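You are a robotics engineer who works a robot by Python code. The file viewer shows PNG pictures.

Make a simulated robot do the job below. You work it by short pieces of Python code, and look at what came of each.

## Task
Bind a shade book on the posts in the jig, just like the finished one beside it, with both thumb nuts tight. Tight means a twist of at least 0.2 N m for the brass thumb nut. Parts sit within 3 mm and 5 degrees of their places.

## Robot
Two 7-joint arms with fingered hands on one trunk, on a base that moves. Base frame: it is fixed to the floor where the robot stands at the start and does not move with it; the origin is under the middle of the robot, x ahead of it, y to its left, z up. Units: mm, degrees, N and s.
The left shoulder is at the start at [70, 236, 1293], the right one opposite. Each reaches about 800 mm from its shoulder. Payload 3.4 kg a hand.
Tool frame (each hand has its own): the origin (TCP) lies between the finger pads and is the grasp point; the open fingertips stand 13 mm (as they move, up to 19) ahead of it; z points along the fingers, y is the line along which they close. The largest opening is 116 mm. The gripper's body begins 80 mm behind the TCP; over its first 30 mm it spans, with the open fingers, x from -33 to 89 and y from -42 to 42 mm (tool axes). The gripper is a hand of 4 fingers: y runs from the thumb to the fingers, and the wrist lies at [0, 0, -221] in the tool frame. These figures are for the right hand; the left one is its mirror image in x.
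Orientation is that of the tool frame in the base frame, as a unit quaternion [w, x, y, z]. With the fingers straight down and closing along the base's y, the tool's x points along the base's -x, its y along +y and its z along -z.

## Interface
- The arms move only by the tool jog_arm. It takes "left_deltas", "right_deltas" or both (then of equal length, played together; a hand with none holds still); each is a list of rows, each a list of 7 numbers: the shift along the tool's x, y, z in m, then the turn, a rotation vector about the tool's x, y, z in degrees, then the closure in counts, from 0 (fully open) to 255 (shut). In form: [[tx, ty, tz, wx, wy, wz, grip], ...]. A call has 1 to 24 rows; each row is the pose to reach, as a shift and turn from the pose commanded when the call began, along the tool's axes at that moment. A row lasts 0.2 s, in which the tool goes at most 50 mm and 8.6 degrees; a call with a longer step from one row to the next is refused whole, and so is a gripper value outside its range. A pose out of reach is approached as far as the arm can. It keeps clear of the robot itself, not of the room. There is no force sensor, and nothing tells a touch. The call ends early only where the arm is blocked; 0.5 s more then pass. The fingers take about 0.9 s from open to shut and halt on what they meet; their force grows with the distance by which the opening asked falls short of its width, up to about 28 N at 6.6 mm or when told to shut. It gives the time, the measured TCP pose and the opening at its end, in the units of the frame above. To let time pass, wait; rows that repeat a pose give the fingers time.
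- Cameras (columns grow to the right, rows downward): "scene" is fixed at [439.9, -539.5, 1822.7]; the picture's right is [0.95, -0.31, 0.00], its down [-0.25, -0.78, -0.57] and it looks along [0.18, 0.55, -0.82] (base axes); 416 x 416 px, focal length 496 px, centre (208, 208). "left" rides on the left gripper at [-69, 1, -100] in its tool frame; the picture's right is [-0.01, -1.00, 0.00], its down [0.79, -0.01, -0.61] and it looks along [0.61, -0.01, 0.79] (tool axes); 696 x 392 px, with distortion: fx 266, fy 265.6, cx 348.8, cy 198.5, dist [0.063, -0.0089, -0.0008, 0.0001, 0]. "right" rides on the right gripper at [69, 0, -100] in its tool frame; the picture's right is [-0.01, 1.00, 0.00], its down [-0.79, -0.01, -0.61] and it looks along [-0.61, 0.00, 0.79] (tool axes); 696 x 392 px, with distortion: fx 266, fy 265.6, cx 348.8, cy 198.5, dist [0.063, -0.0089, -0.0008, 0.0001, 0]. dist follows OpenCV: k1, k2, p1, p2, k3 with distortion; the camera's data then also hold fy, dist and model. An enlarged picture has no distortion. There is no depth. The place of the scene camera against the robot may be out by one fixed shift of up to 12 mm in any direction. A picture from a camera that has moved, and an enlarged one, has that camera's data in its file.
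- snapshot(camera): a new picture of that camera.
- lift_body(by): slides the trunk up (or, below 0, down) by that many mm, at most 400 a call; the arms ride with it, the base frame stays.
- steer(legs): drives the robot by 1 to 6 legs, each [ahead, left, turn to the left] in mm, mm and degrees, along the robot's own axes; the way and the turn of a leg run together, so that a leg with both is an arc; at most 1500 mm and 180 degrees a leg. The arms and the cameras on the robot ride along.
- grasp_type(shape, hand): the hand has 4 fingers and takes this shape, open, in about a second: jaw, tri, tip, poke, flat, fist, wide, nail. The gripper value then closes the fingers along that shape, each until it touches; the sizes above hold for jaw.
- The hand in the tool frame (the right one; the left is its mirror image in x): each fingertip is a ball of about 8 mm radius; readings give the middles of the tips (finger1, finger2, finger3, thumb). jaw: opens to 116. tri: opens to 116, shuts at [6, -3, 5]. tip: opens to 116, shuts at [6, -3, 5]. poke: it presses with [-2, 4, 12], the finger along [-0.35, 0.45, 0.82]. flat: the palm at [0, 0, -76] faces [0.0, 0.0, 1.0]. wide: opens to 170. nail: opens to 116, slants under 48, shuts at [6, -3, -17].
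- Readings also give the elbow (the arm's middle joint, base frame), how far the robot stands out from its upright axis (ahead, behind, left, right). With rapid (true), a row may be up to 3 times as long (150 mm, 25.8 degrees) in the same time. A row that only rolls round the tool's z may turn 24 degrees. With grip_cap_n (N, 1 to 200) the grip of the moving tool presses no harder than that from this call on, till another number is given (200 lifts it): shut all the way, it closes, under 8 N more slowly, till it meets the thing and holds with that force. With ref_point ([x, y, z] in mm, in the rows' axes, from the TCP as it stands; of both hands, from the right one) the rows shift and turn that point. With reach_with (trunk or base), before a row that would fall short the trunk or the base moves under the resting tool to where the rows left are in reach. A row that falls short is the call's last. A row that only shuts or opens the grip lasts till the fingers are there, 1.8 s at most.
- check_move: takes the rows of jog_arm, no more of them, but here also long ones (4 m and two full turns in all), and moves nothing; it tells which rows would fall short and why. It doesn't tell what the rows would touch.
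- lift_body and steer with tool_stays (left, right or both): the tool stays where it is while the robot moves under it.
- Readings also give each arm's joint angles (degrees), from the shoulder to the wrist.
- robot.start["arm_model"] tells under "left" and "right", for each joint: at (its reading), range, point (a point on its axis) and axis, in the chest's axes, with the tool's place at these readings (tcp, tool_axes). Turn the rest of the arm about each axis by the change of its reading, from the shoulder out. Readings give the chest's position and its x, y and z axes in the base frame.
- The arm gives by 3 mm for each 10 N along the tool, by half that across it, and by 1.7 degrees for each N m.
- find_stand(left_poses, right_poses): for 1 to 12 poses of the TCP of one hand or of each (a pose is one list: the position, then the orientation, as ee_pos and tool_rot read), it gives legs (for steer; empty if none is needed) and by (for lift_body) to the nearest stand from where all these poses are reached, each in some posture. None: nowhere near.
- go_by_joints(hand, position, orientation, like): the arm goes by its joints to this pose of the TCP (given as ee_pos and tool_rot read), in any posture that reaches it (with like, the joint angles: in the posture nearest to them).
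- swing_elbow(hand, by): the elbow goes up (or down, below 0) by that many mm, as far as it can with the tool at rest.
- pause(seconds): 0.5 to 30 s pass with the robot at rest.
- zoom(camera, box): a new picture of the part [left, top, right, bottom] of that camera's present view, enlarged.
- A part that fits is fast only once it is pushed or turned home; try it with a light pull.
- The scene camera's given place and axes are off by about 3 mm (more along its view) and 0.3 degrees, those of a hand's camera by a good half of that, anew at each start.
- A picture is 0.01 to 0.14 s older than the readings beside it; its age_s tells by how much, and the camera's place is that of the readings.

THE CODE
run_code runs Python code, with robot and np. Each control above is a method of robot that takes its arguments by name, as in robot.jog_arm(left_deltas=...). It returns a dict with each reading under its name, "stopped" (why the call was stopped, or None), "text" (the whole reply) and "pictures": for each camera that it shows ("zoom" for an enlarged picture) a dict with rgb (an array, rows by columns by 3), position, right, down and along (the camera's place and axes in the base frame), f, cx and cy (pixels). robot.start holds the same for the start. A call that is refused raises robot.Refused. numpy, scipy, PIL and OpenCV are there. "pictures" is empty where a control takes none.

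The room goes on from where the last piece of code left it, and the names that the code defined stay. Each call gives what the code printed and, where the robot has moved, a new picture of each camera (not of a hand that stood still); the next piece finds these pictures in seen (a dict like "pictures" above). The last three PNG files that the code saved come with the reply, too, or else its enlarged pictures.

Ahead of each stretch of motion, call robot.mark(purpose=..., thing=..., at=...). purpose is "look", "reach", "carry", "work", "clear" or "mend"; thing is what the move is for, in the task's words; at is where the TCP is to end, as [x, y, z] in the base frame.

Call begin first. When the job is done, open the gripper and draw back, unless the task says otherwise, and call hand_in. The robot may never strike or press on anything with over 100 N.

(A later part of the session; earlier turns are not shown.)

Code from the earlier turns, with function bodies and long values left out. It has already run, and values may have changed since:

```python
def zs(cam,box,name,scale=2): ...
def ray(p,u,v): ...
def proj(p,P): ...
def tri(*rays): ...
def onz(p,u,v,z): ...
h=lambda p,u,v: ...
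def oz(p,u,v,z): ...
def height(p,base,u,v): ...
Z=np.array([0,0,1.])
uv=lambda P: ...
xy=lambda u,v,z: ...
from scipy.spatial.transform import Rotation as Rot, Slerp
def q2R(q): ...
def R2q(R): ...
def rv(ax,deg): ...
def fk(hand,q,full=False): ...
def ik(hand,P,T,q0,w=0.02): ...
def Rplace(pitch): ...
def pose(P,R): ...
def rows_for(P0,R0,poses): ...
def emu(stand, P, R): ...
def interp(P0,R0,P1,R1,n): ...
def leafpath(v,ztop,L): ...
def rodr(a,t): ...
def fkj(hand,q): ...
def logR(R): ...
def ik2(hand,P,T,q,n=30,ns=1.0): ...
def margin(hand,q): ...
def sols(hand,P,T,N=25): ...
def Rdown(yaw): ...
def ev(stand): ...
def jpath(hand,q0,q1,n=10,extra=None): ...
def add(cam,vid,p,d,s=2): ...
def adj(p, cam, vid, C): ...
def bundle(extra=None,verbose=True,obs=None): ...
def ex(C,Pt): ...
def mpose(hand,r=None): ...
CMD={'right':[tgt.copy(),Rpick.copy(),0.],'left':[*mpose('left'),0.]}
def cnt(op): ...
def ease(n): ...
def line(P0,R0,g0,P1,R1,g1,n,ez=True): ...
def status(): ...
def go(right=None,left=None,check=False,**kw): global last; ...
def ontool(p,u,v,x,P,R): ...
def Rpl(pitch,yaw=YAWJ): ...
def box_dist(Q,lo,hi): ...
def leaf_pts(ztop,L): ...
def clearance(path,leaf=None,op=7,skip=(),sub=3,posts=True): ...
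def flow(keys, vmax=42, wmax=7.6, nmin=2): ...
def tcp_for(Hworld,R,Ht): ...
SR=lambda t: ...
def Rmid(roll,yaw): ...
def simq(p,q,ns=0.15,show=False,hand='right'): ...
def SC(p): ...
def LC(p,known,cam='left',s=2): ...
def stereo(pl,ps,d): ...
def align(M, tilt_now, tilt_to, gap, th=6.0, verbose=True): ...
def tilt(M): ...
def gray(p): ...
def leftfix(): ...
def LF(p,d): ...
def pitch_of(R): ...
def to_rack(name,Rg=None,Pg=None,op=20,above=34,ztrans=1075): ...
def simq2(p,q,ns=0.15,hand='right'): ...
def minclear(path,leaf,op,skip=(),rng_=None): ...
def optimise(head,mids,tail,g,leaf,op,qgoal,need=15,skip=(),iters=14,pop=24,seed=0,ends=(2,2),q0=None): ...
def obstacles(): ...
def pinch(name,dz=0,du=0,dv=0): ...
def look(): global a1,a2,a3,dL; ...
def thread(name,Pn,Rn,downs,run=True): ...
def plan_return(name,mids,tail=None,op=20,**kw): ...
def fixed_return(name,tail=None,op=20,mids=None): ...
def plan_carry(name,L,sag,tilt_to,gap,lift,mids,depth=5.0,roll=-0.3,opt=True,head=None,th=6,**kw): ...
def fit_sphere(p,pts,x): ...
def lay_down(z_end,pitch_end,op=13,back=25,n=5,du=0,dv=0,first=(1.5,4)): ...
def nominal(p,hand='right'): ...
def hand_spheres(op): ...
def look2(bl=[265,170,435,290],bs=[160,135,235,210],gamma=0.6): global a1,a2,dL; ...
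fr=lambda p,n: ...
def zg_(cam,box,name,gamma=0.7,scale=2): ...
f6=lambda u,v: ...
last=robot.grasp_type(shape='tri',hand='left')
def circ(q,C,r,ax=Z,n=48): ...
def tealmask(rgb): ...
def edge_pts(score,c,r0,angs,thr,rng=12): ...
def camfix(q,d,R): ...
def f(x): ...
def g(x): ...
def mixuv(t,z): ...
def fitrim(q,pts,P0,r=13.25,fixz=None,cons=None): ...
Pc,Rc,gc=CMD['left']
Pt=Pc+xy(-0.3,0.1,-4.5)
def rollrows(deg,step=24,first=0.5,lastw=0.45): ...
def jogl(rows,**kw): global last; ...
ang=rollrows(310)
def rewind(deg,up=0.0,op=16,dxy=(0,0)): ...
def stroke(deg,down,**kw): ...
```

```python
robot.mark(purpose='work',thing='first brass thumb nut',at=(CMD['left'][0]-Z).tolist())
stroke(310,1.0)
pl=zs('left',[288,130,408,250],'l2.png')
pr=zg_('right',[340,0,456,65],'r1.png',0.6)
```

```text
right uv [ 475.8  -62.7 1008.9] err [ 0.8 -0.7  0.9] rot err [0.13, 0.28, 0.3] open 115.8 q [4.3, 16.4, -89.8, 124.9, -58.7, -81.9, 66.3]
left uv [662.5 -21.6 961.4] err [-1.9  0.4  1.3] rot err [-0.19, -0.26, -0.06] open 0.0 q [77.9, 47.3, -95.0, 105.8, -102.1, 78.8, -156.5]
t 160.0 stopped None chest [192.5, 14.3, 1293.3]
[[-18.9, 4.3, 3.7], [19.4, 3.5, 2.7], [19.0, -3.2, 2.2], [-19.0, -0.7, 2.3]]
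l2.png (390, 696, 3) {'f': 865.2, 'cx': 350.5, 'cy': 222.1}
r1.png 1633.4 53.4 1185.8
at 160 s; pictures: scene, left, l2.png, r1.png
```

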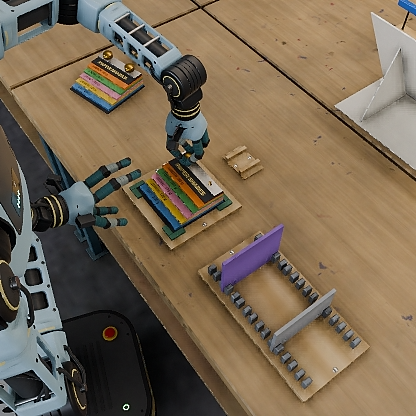

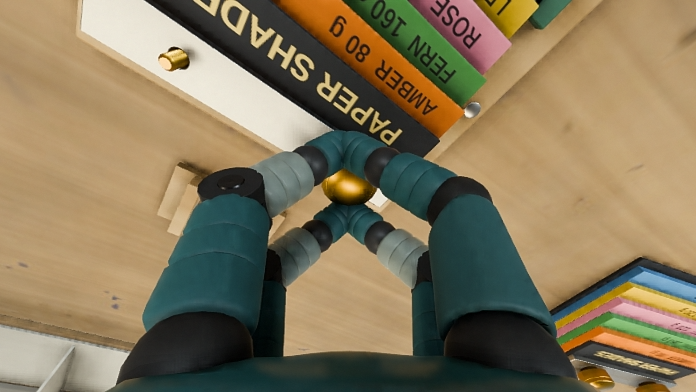

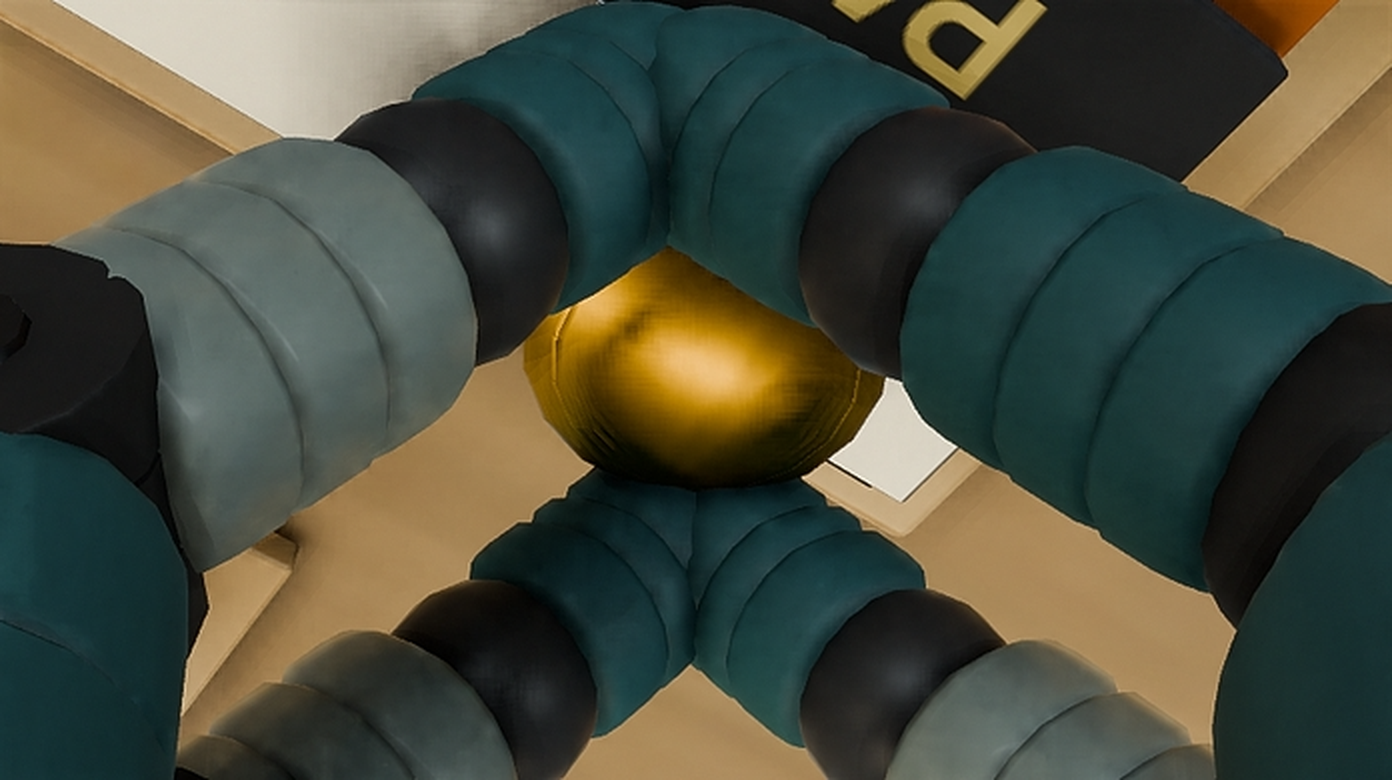

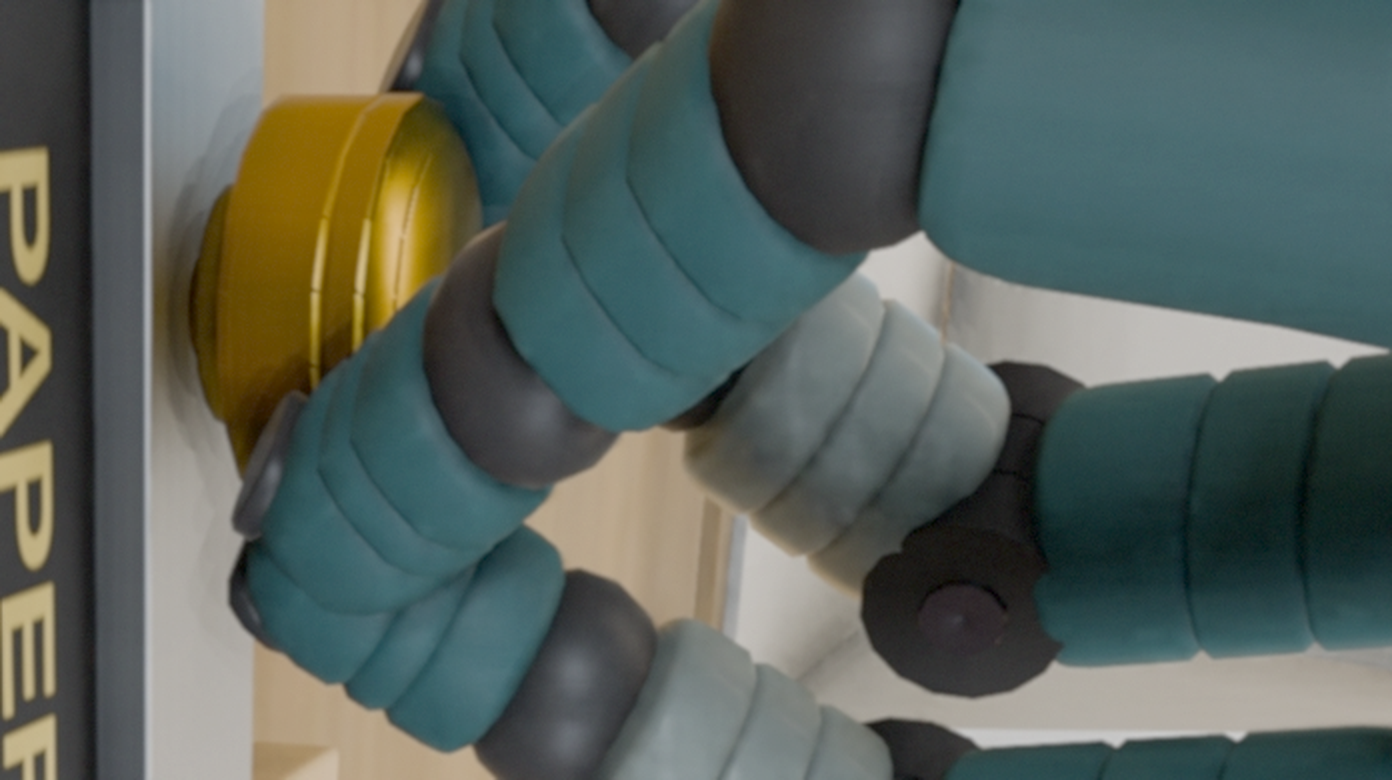

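```python
robot.mark(purpose='work',thing='first brass thumb nut',at=(CMD['left'][0]-Z).tolist())
rewind(310,up=0.0)
pl=zs('left',[288,130,408,250],'l1.png')
stroke(310,1.1)
pl=zs('left',[288,130,408,250],'l2.png')
pr=zg_('right',[340,0,456,65],'r1.png',0.6)
```

```text
right uv [ 475.9  -62.7 1008.9] err [ 0.9 -0.7  0.9] rot err [0.13, 0.28, 0.3] open 115.8 q [4.4, 16.3, -89.8, 125.0, -58.6, -82.0, 66.2]
left uv [664.4 -21.2 959.6] err [-0.1  0.9 -0.5] rot err [0.11, -0.03, -0.31] open 0.0 q [61.0, 46.0, -74.9, 105.6, -110.9, 89.2, 150.3]
t 165.3 stopped None chest [190.6, 15.5, 1292.2]
[[-19.6, 4.9, 4.3], [19.0, 5.4, 3.5], [18.4, -5.6, 4.1], [-19.2, -4.2, 3.8]]
l1.png (390, 696, 3) {'f': 865.2, 'cx': 350.5, 'cy': 222.1}
right uv [ 476.1  -62.9 1009. ] err [ 1.1 -0.9  1. ] rot err [0.13, 0.28, 0.3] open 115.8 q [4.3, 16.3, -89.8, 125.1, -58.7, -82.1, 66.1]
left uv [662.7 -22.  958.8] err [-1.7  0.  -0.2] rot err [-0.21, -0.15, -0.27] open 0.0 q [79.0, 47.3, -96.4, 105.9, -101.6, 78.0, -156.4]
t 168.8 stopped None chest [192.3, 15.7, 1291.4]
[[-19.6, 4.9, 4.3], [19.7, 1.8, 2.8], [18.7, -4.5, 2.9], [-20.1, -1.5, 1.3]]
l2.png (390, 696, 3) {'f': 865.2, 'cx': 350.5, 'cy': 222.1}
r1.png 1633.4 53.4 1185.8
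at 169 s; pictures: scene, l1.png, l2.png, r1.png
```

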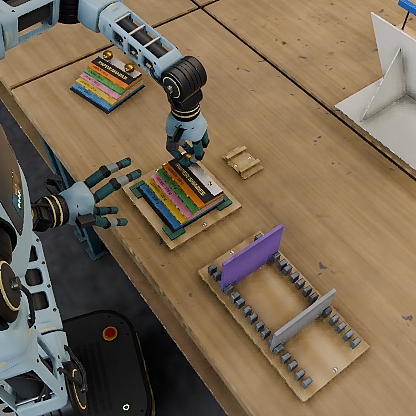

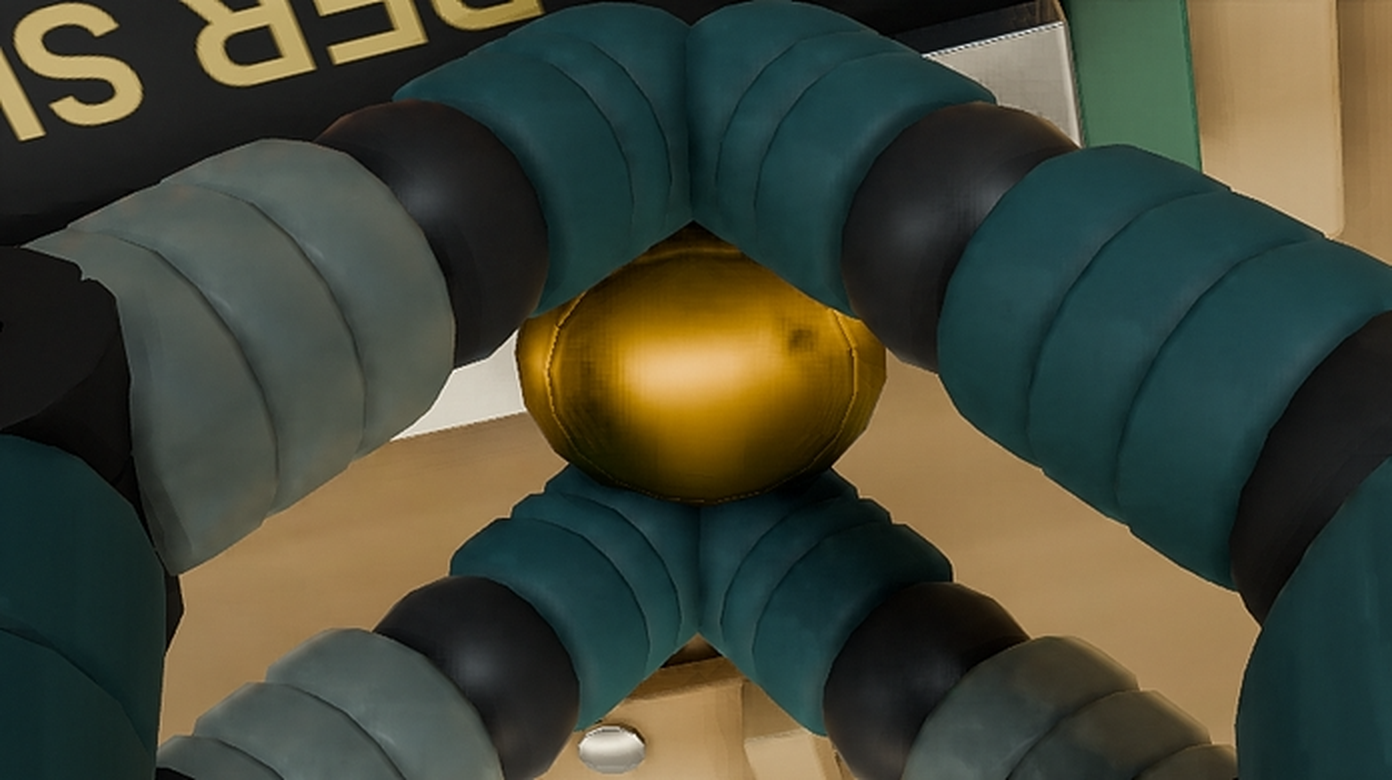

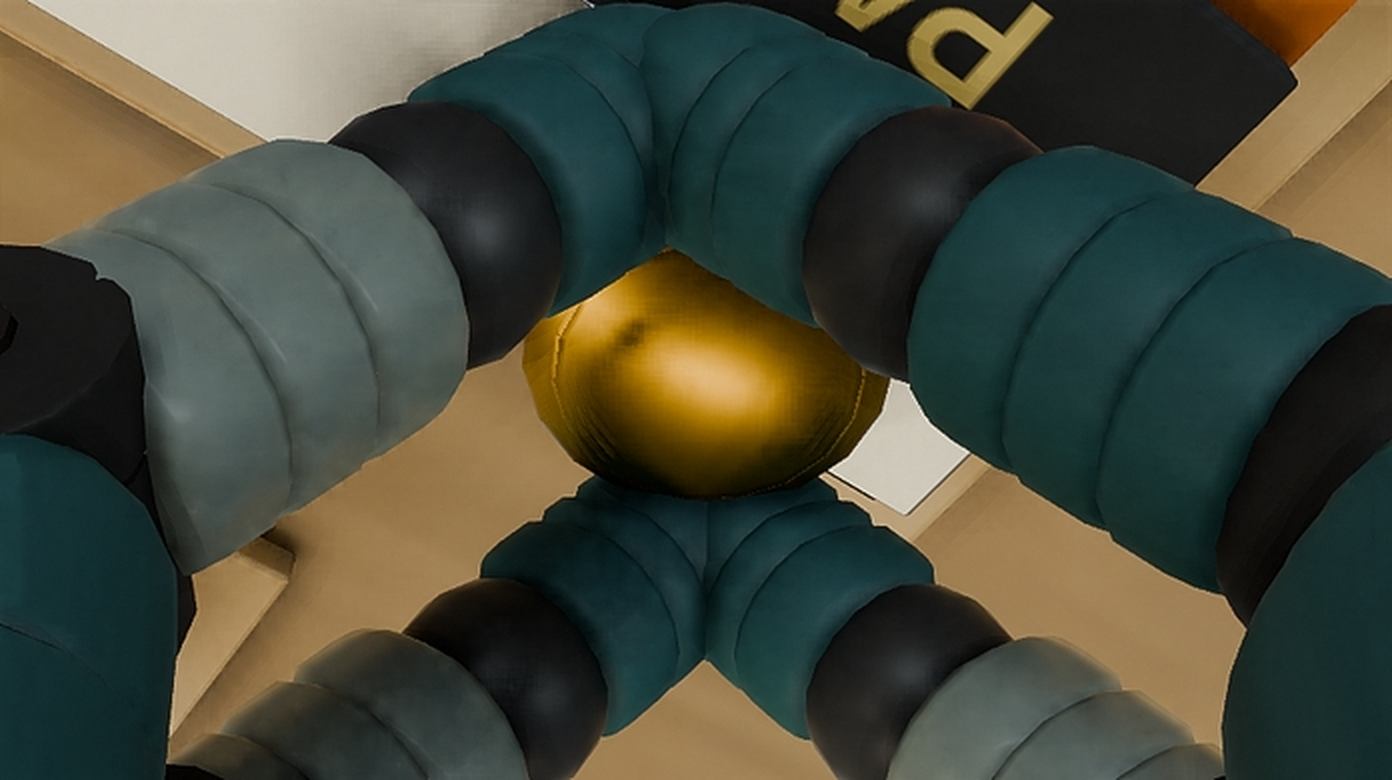

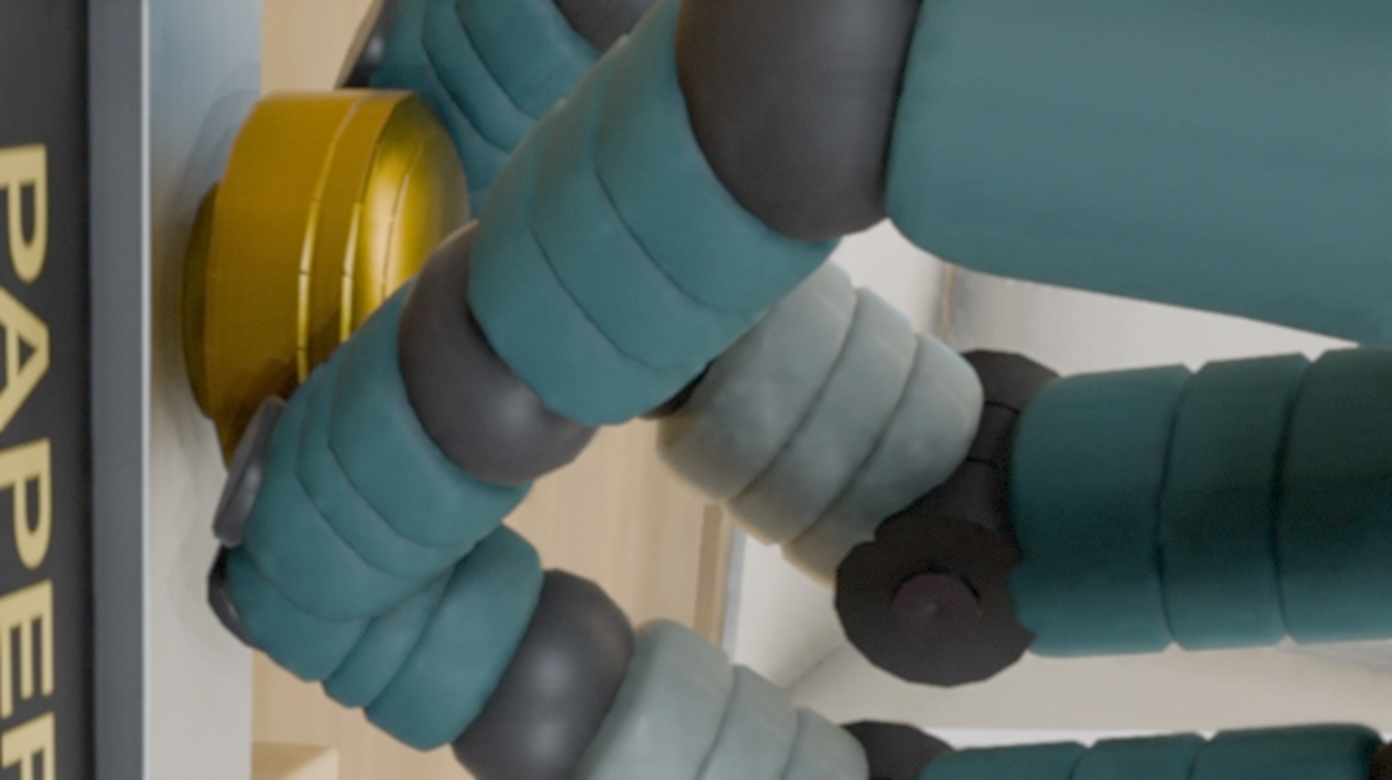

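```python
ref3=robot.snapshot(camera='left')['pictures']['left']
robot.mark(purpose='work',thing='first brass thumb nut',at=(CMD['left'][0]-0.5*Z).tolist())
rewind(310,up=0.3)
pl=zs('left',[288,130,408,250],'l1.png')
stroke(310,0.8)
end4=robot.snapshot(camera='left')['pictures']['left']
pl=zs('left',[288,130,408,250],'l2.png')
pr=zg_('right',[340,0,456,65],'r1.png',0.6)
```

```text
right uv [ 475.8  -62.4 1008.7] err [ 0.8 -0.4  0.7] rot err [0.13, 0.28, 0.3] open 115.8 q [4.4, 16.5, -89.8, 124.6, -58.7, -81.7, 66.7]
left uv [662.7 -20.1 959. ] err [-1.7  1.9 -0.3] rot err [-0.11, 0.03, -0.19] open 0.0 q [61.1, 46.2, -75.4, 105.4, -110.9, 88.5, 150.3]
t 174.1 stopped None chest [191.1, 15.5, 1295.3]
[[-18.9, 5.9, 4.7], [18.9, 6.2, 4.8], [18.7, -4.5, 2.9], [-19.3, -3.9, 4.3]]
l1.png (390, 696, 3) {'f': 865.2, 'cx': 350.5, 'cy': 222.1}
right uv [ 476.   -61.5 1007.3] err [ 1.   0.5 -0.7] rot err [0.13, 0.28, 0.3] open 115.8 q [4.4, 16.3, -89.8, 125.2, -58.5, -82.1, 65.9]
left uv [663.6 -21.4 959. ] err [-0.9  0.7  0.5] rot err [-0.15, 0.21, -0.06] open 0.0 q [78.4, 47.0, -95.5, 105.3, -101.5, 78.7, -156.6]
t 177.6 stopped None chest [191.8, 15.8, 1290.1]
[[-18.9, 5.9, 4.7], [19.0, 5.3, 2.9], [18.7, -4.5, 2.9], [-19.3, -3.9, 4.3]]
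l2.png (390, 696, 3) {'f': 865.2, 'cx': 350.5, 'cy': 222.1}
r1.png 1633.4 53.4 1185.8
at 178 s; pictures: scene, l1.png, l2.png, r1.png
```

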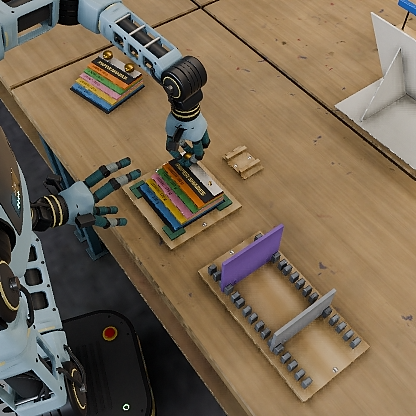

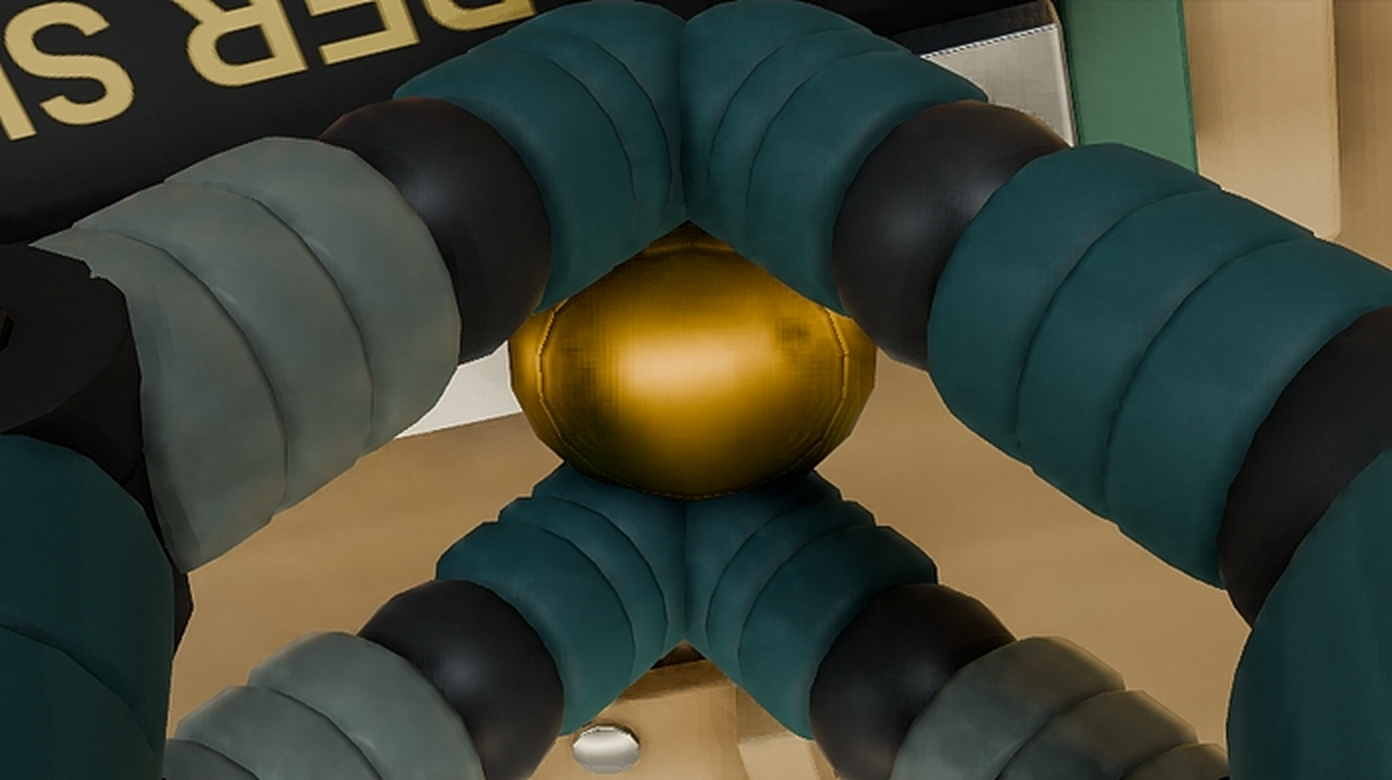

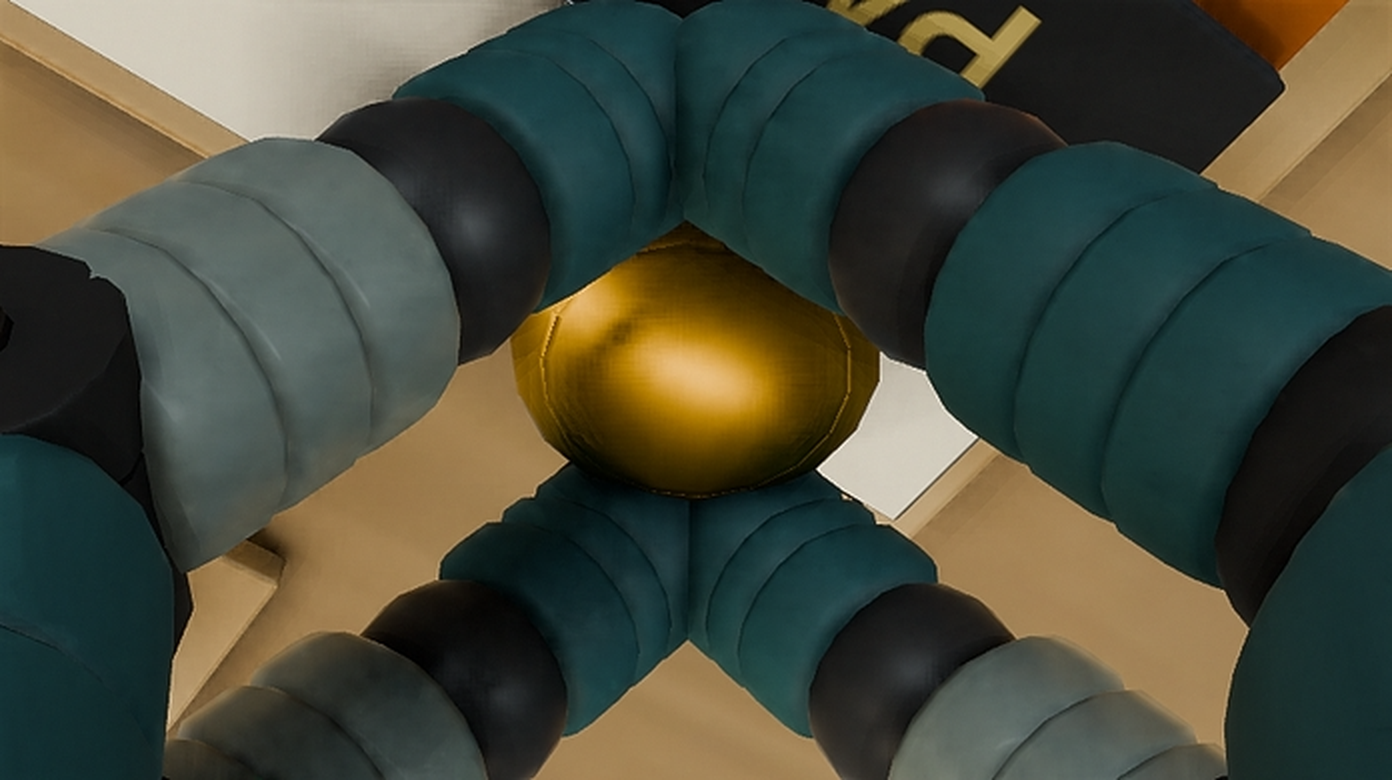

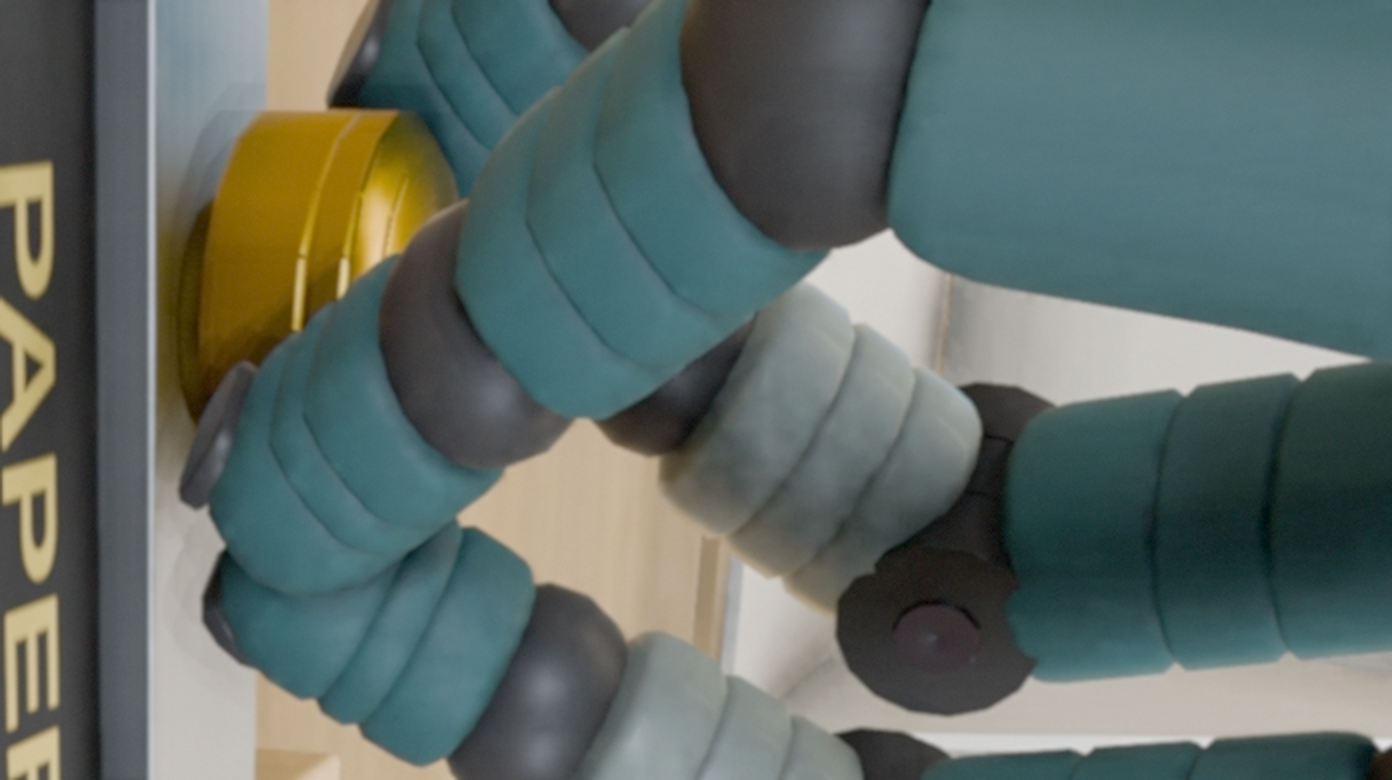

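```python
robot.mark(purpose='work',thing='first brass thumb nut',at=CMD['left'][0].tolist())
rewind(310,up=0.0)
pl=zs('left',[288,130,408,250],'l1.png')
stroke(160,0.3,step=20)
pl=zs('left',[288,130,408,250],'l2.png')
pr=zg_('right',[340,0,456,65],'r1.png',0.6)
```

```text
right uv [ 476.2  -62.1 1007.2] err [ 1.2 -0.1 -0.8] rot err [0.13, 0.28, 0.3] open 115.8 q [4.4, 16.4, -89.8, 124.7, -58.6, -81.8, 66.5]
left uv [663.6 -21.3 959.3] err [-0.9  0.8  0.8] rot err [0.11, -0.03, -0.19] open 0.0 q [60.6, 46.0, -74.8, 105.4, -111.3, 89.0, 150.2]
t 182.9 stopped None chest [192.3, 16.1, 1294.0]
[[-19.1, 5.9, 3.9], [19.1, 5.4, 2.9], [19.3, -5.1, 3.6], [-19.3, -3.9, 4.3]]
l1.png (390, 696, 3) {'f': 865.2, 'cx': 350.5, 'cy': 222.1}
right uv [ 476.1  -61.8 1008.4] err [1.1 0.2 0.4] rot err [0.13, 0.28, 0.3] open 115.8 q [4.3, 16.3, -89.8, 124.9, -58.6, -81.9, 66.3]
left uv [663.1 -21.4 958.7] err [-1.3  0.6  0.5] rot err [-0.21, 0.14, 0.14] open 0.0 q [71.4, 47.3, -87.6, 105.5, -105.2, 82.4, -7.4]
t 185.5 stopped None chest [191.3, 16.2, 1291.4]
[[-19.1, 5.9, 3.9], [19.3, 4.8, 2.1], [19.3, -5.1, 3.6], [-19.2, -2.8, 3.6]]
l2.png (390, 696, 3) {'f': 865.2, 'cx': 350.5, 'cy': 222.1}
r1.png 1633.4 53.4 1185.8
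at 186 s; pictures: scene, left, l1.png, l2.png, r1.png
```

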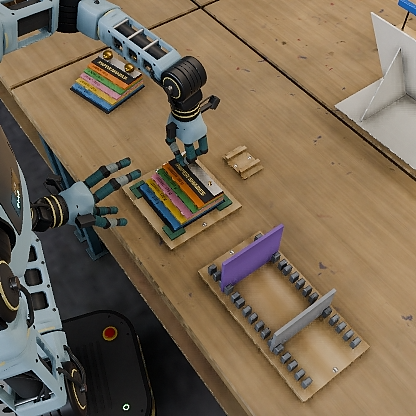

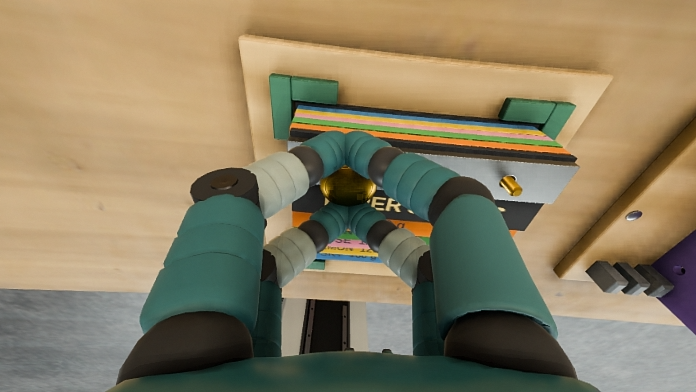

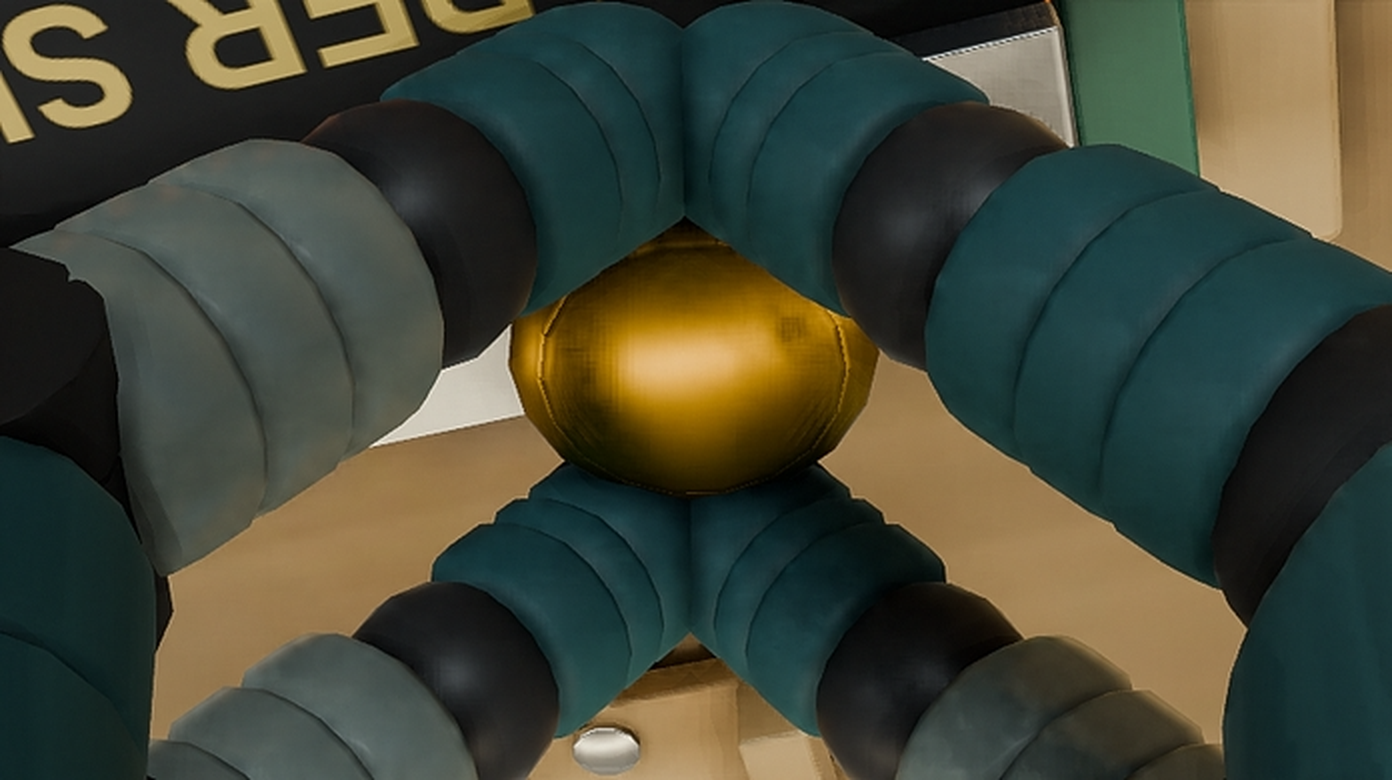

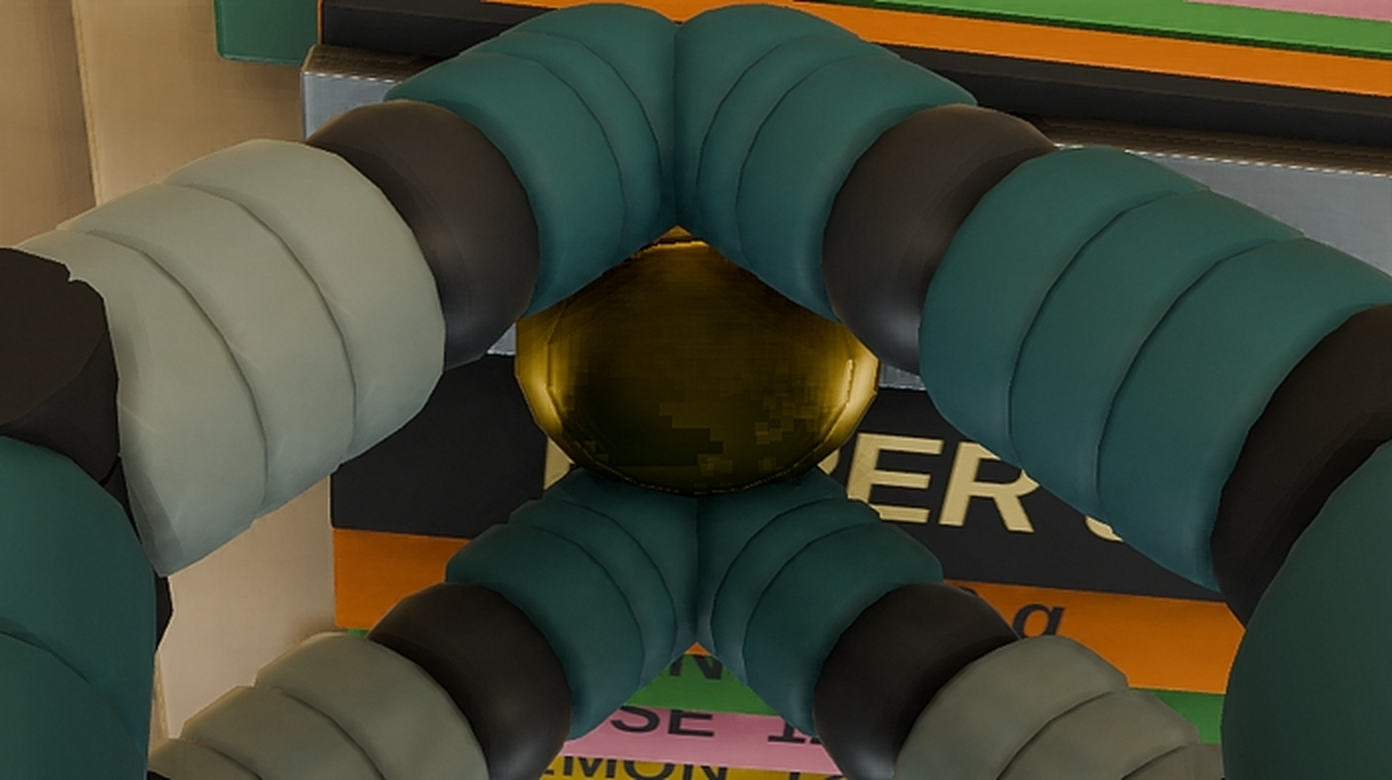

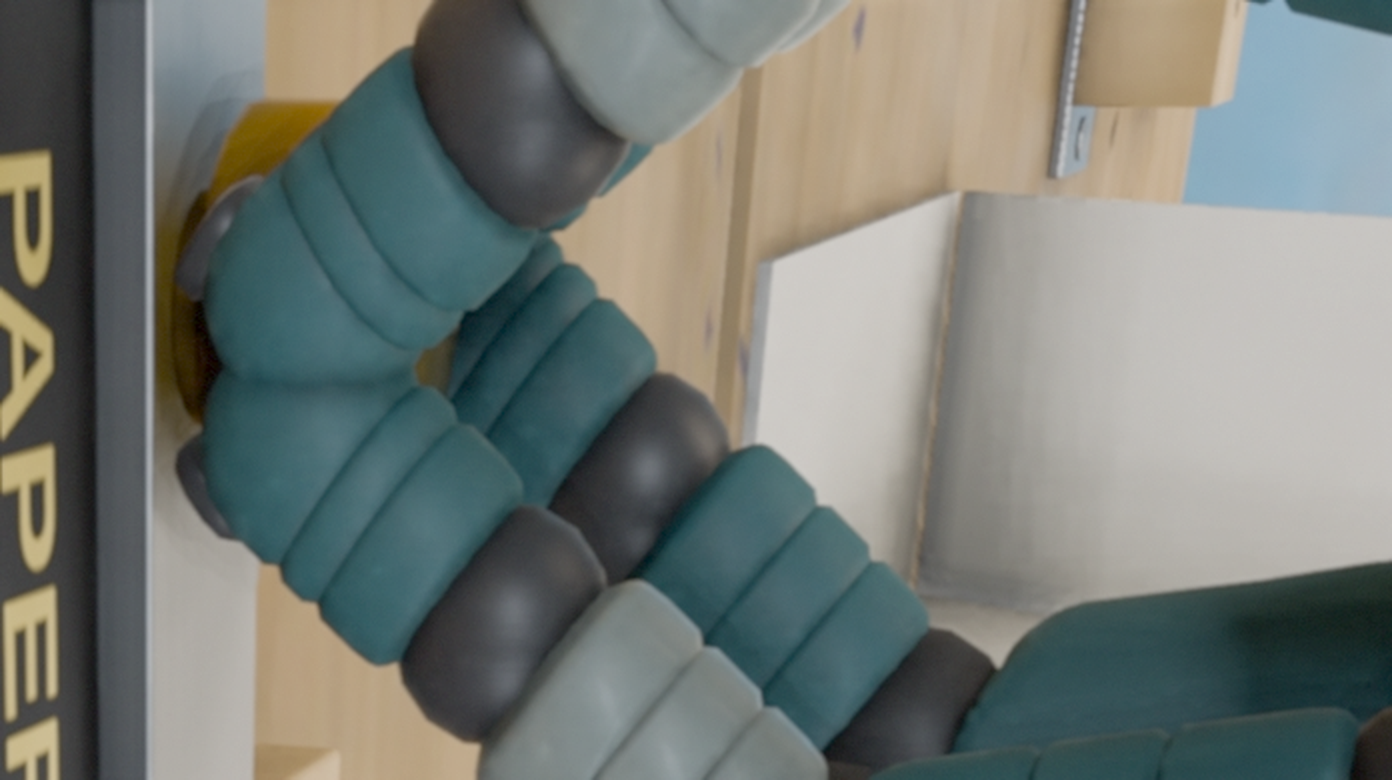

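```python
n0=zg_('left',[290,155,406,220],'n0.png',0.55)
```

```text
n0.png 1594.4 352.8 260.3
at 186 s; pictures: n0.png
```

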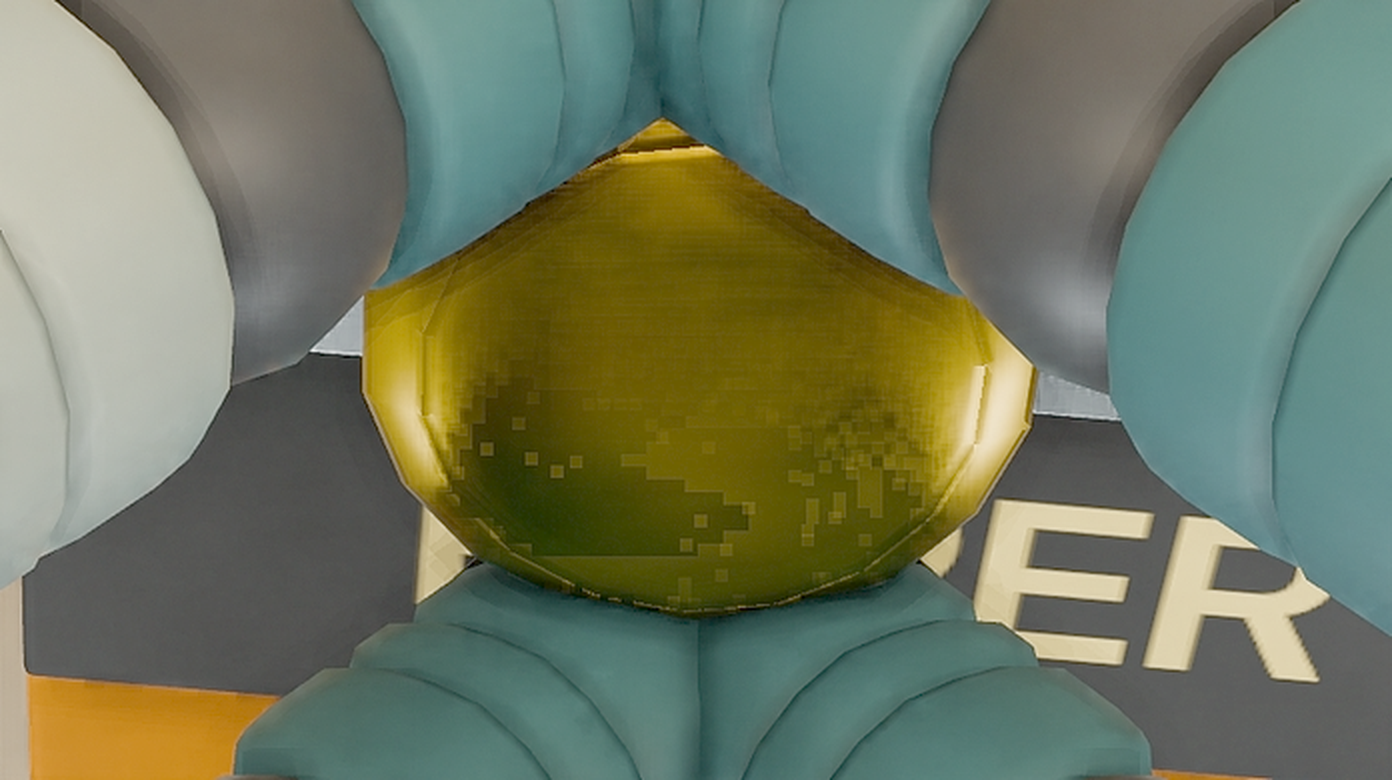

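```python
robot.mark(purpose='work',thing='first brass thumb nut',at=CMD['left'][0].tolist())
stroke(56,0.0,step=16)
n1=zg_('left',[290,155,406,220],'n1.png',0.55)
pr=zg_('right',[340,0,456,65],'r1.png',0.6)
```

```text
right uv [ 476.2  -61.8 1008.4] err [1.2 0.2 0.4] rot err [0.13, 0.28, 0.3] open 115.8 q [4.3, 16.3, -89.8, 124.9, -58.7, -81.9, 66.2]
left uv [663.1 -21.4 958.9] err [-1.3  0.6  0.7] rot err [0.09, -0.07, 0.08] open 0.0 q [73.7, 47.2, -90.3, 105.6, -104.2, 81.3, -62.9]
t 187.1 stopped None chest [191.6, 16.4, 1291.4]
[[-19.1, 5.9, 3.9], [19.3, 4.8, 2.1], [19.3, -5.1, 3.6], [-19.2, -2.8, 3.6]]
n1.png 1594.4 352.8 260.3
r1.png 1633.4 53.4 1185.8
at 187 s; pictures: scene, left, n1.png, r1.png
```

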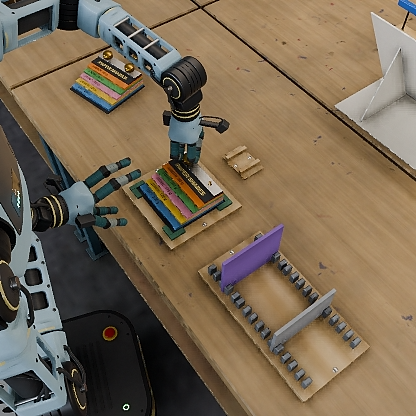

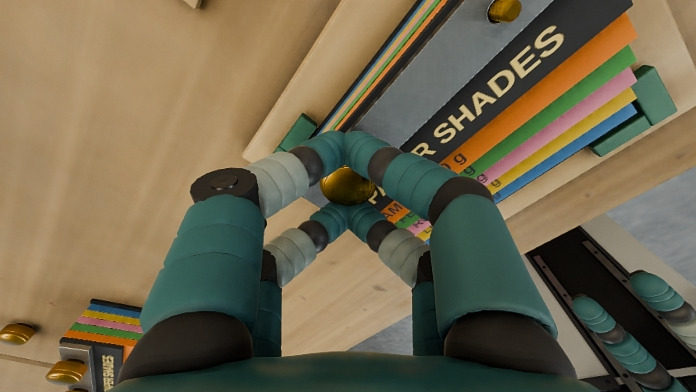

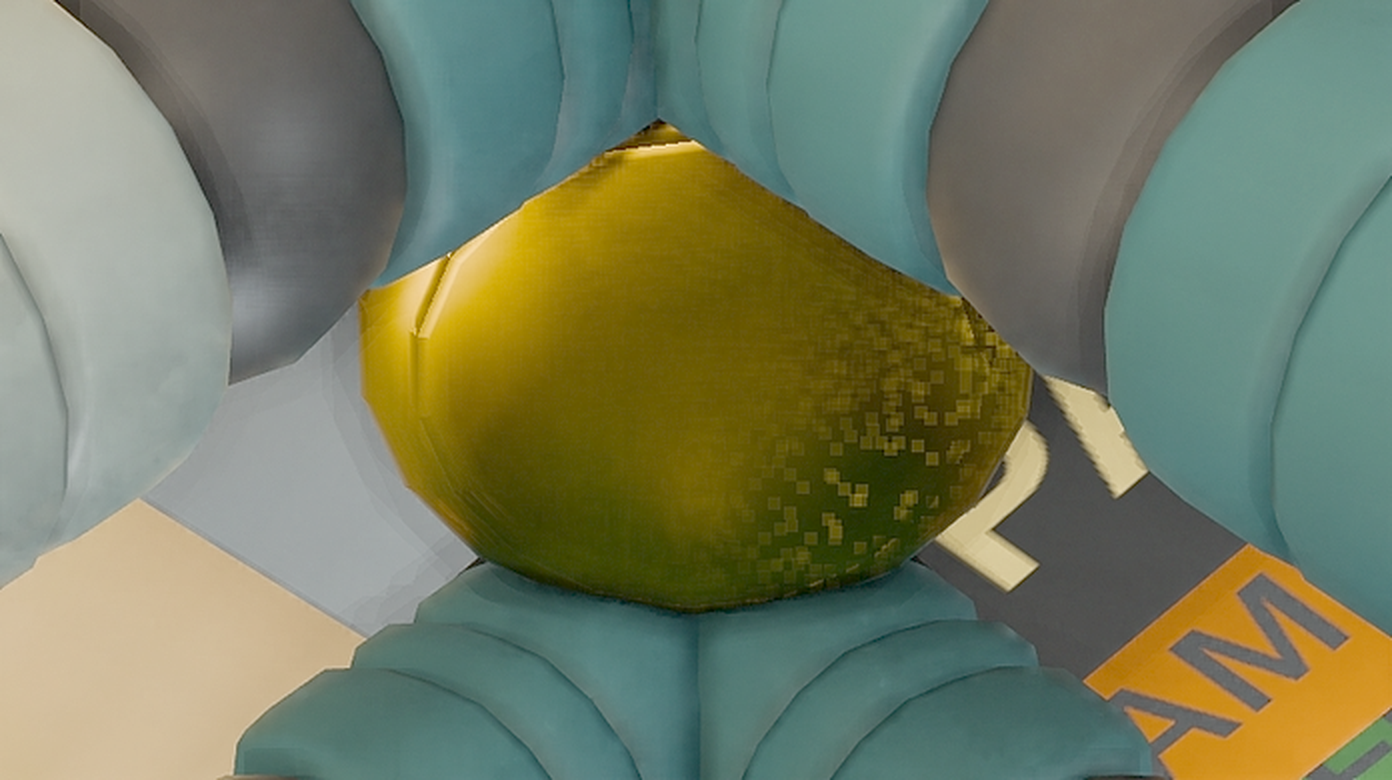

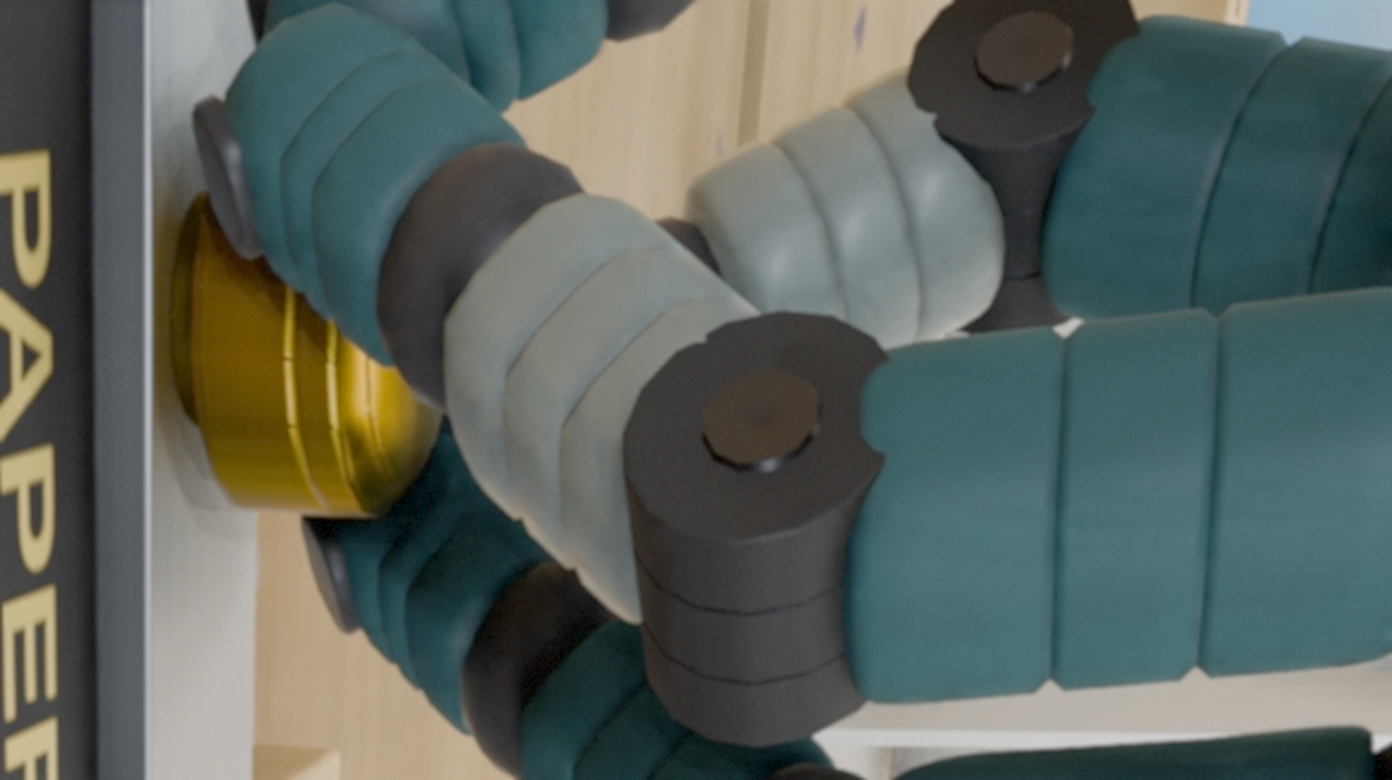

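```python
robot.mark(purpose='work',thing='first brass thumb nut',at=CMD['left'][0].tolist())
stroke(94,0.1,step=16)
end5=robot.snapshot(camera='left')['pictures']['left']
n2=zg_('left',[290,155,406,220],'n1.png',0.55)
pr=zg_('right',[340,0,456,65],'r1.png',0.6)
```

```text
right uv [ 476.   -61.7 1008.4] err [1.  0.3 0.4] rot err [0.13, 0.28, 0.3] open 115.8 q [4.4, 16.4, -89.8, 124.7, -58.6, -81.8, 66.5]
left uv [662.4 -21.8 960.9] err [-2.1  0.3  2.8] rot err [-0.21, -0.15, -0.27] open 0.0 q [78.0, 47.2, -95.2, 105.6, -102.0, 78.6, -156.8]
t 189.0 stopped None chest [189.8, 15.9, 1293.8]
[[-19.1, 5.9, 3.9], [18.4, 4.2, 2.9], [19.3, -5.1, 3.6], [-18.7, -0.4, 0.9]]
n1.png 1594.4 352.8 260.3
r1.png 1633.4 53.4 1185.8
at 189 s; pictures: scene, left, n1.png, r1.png
```

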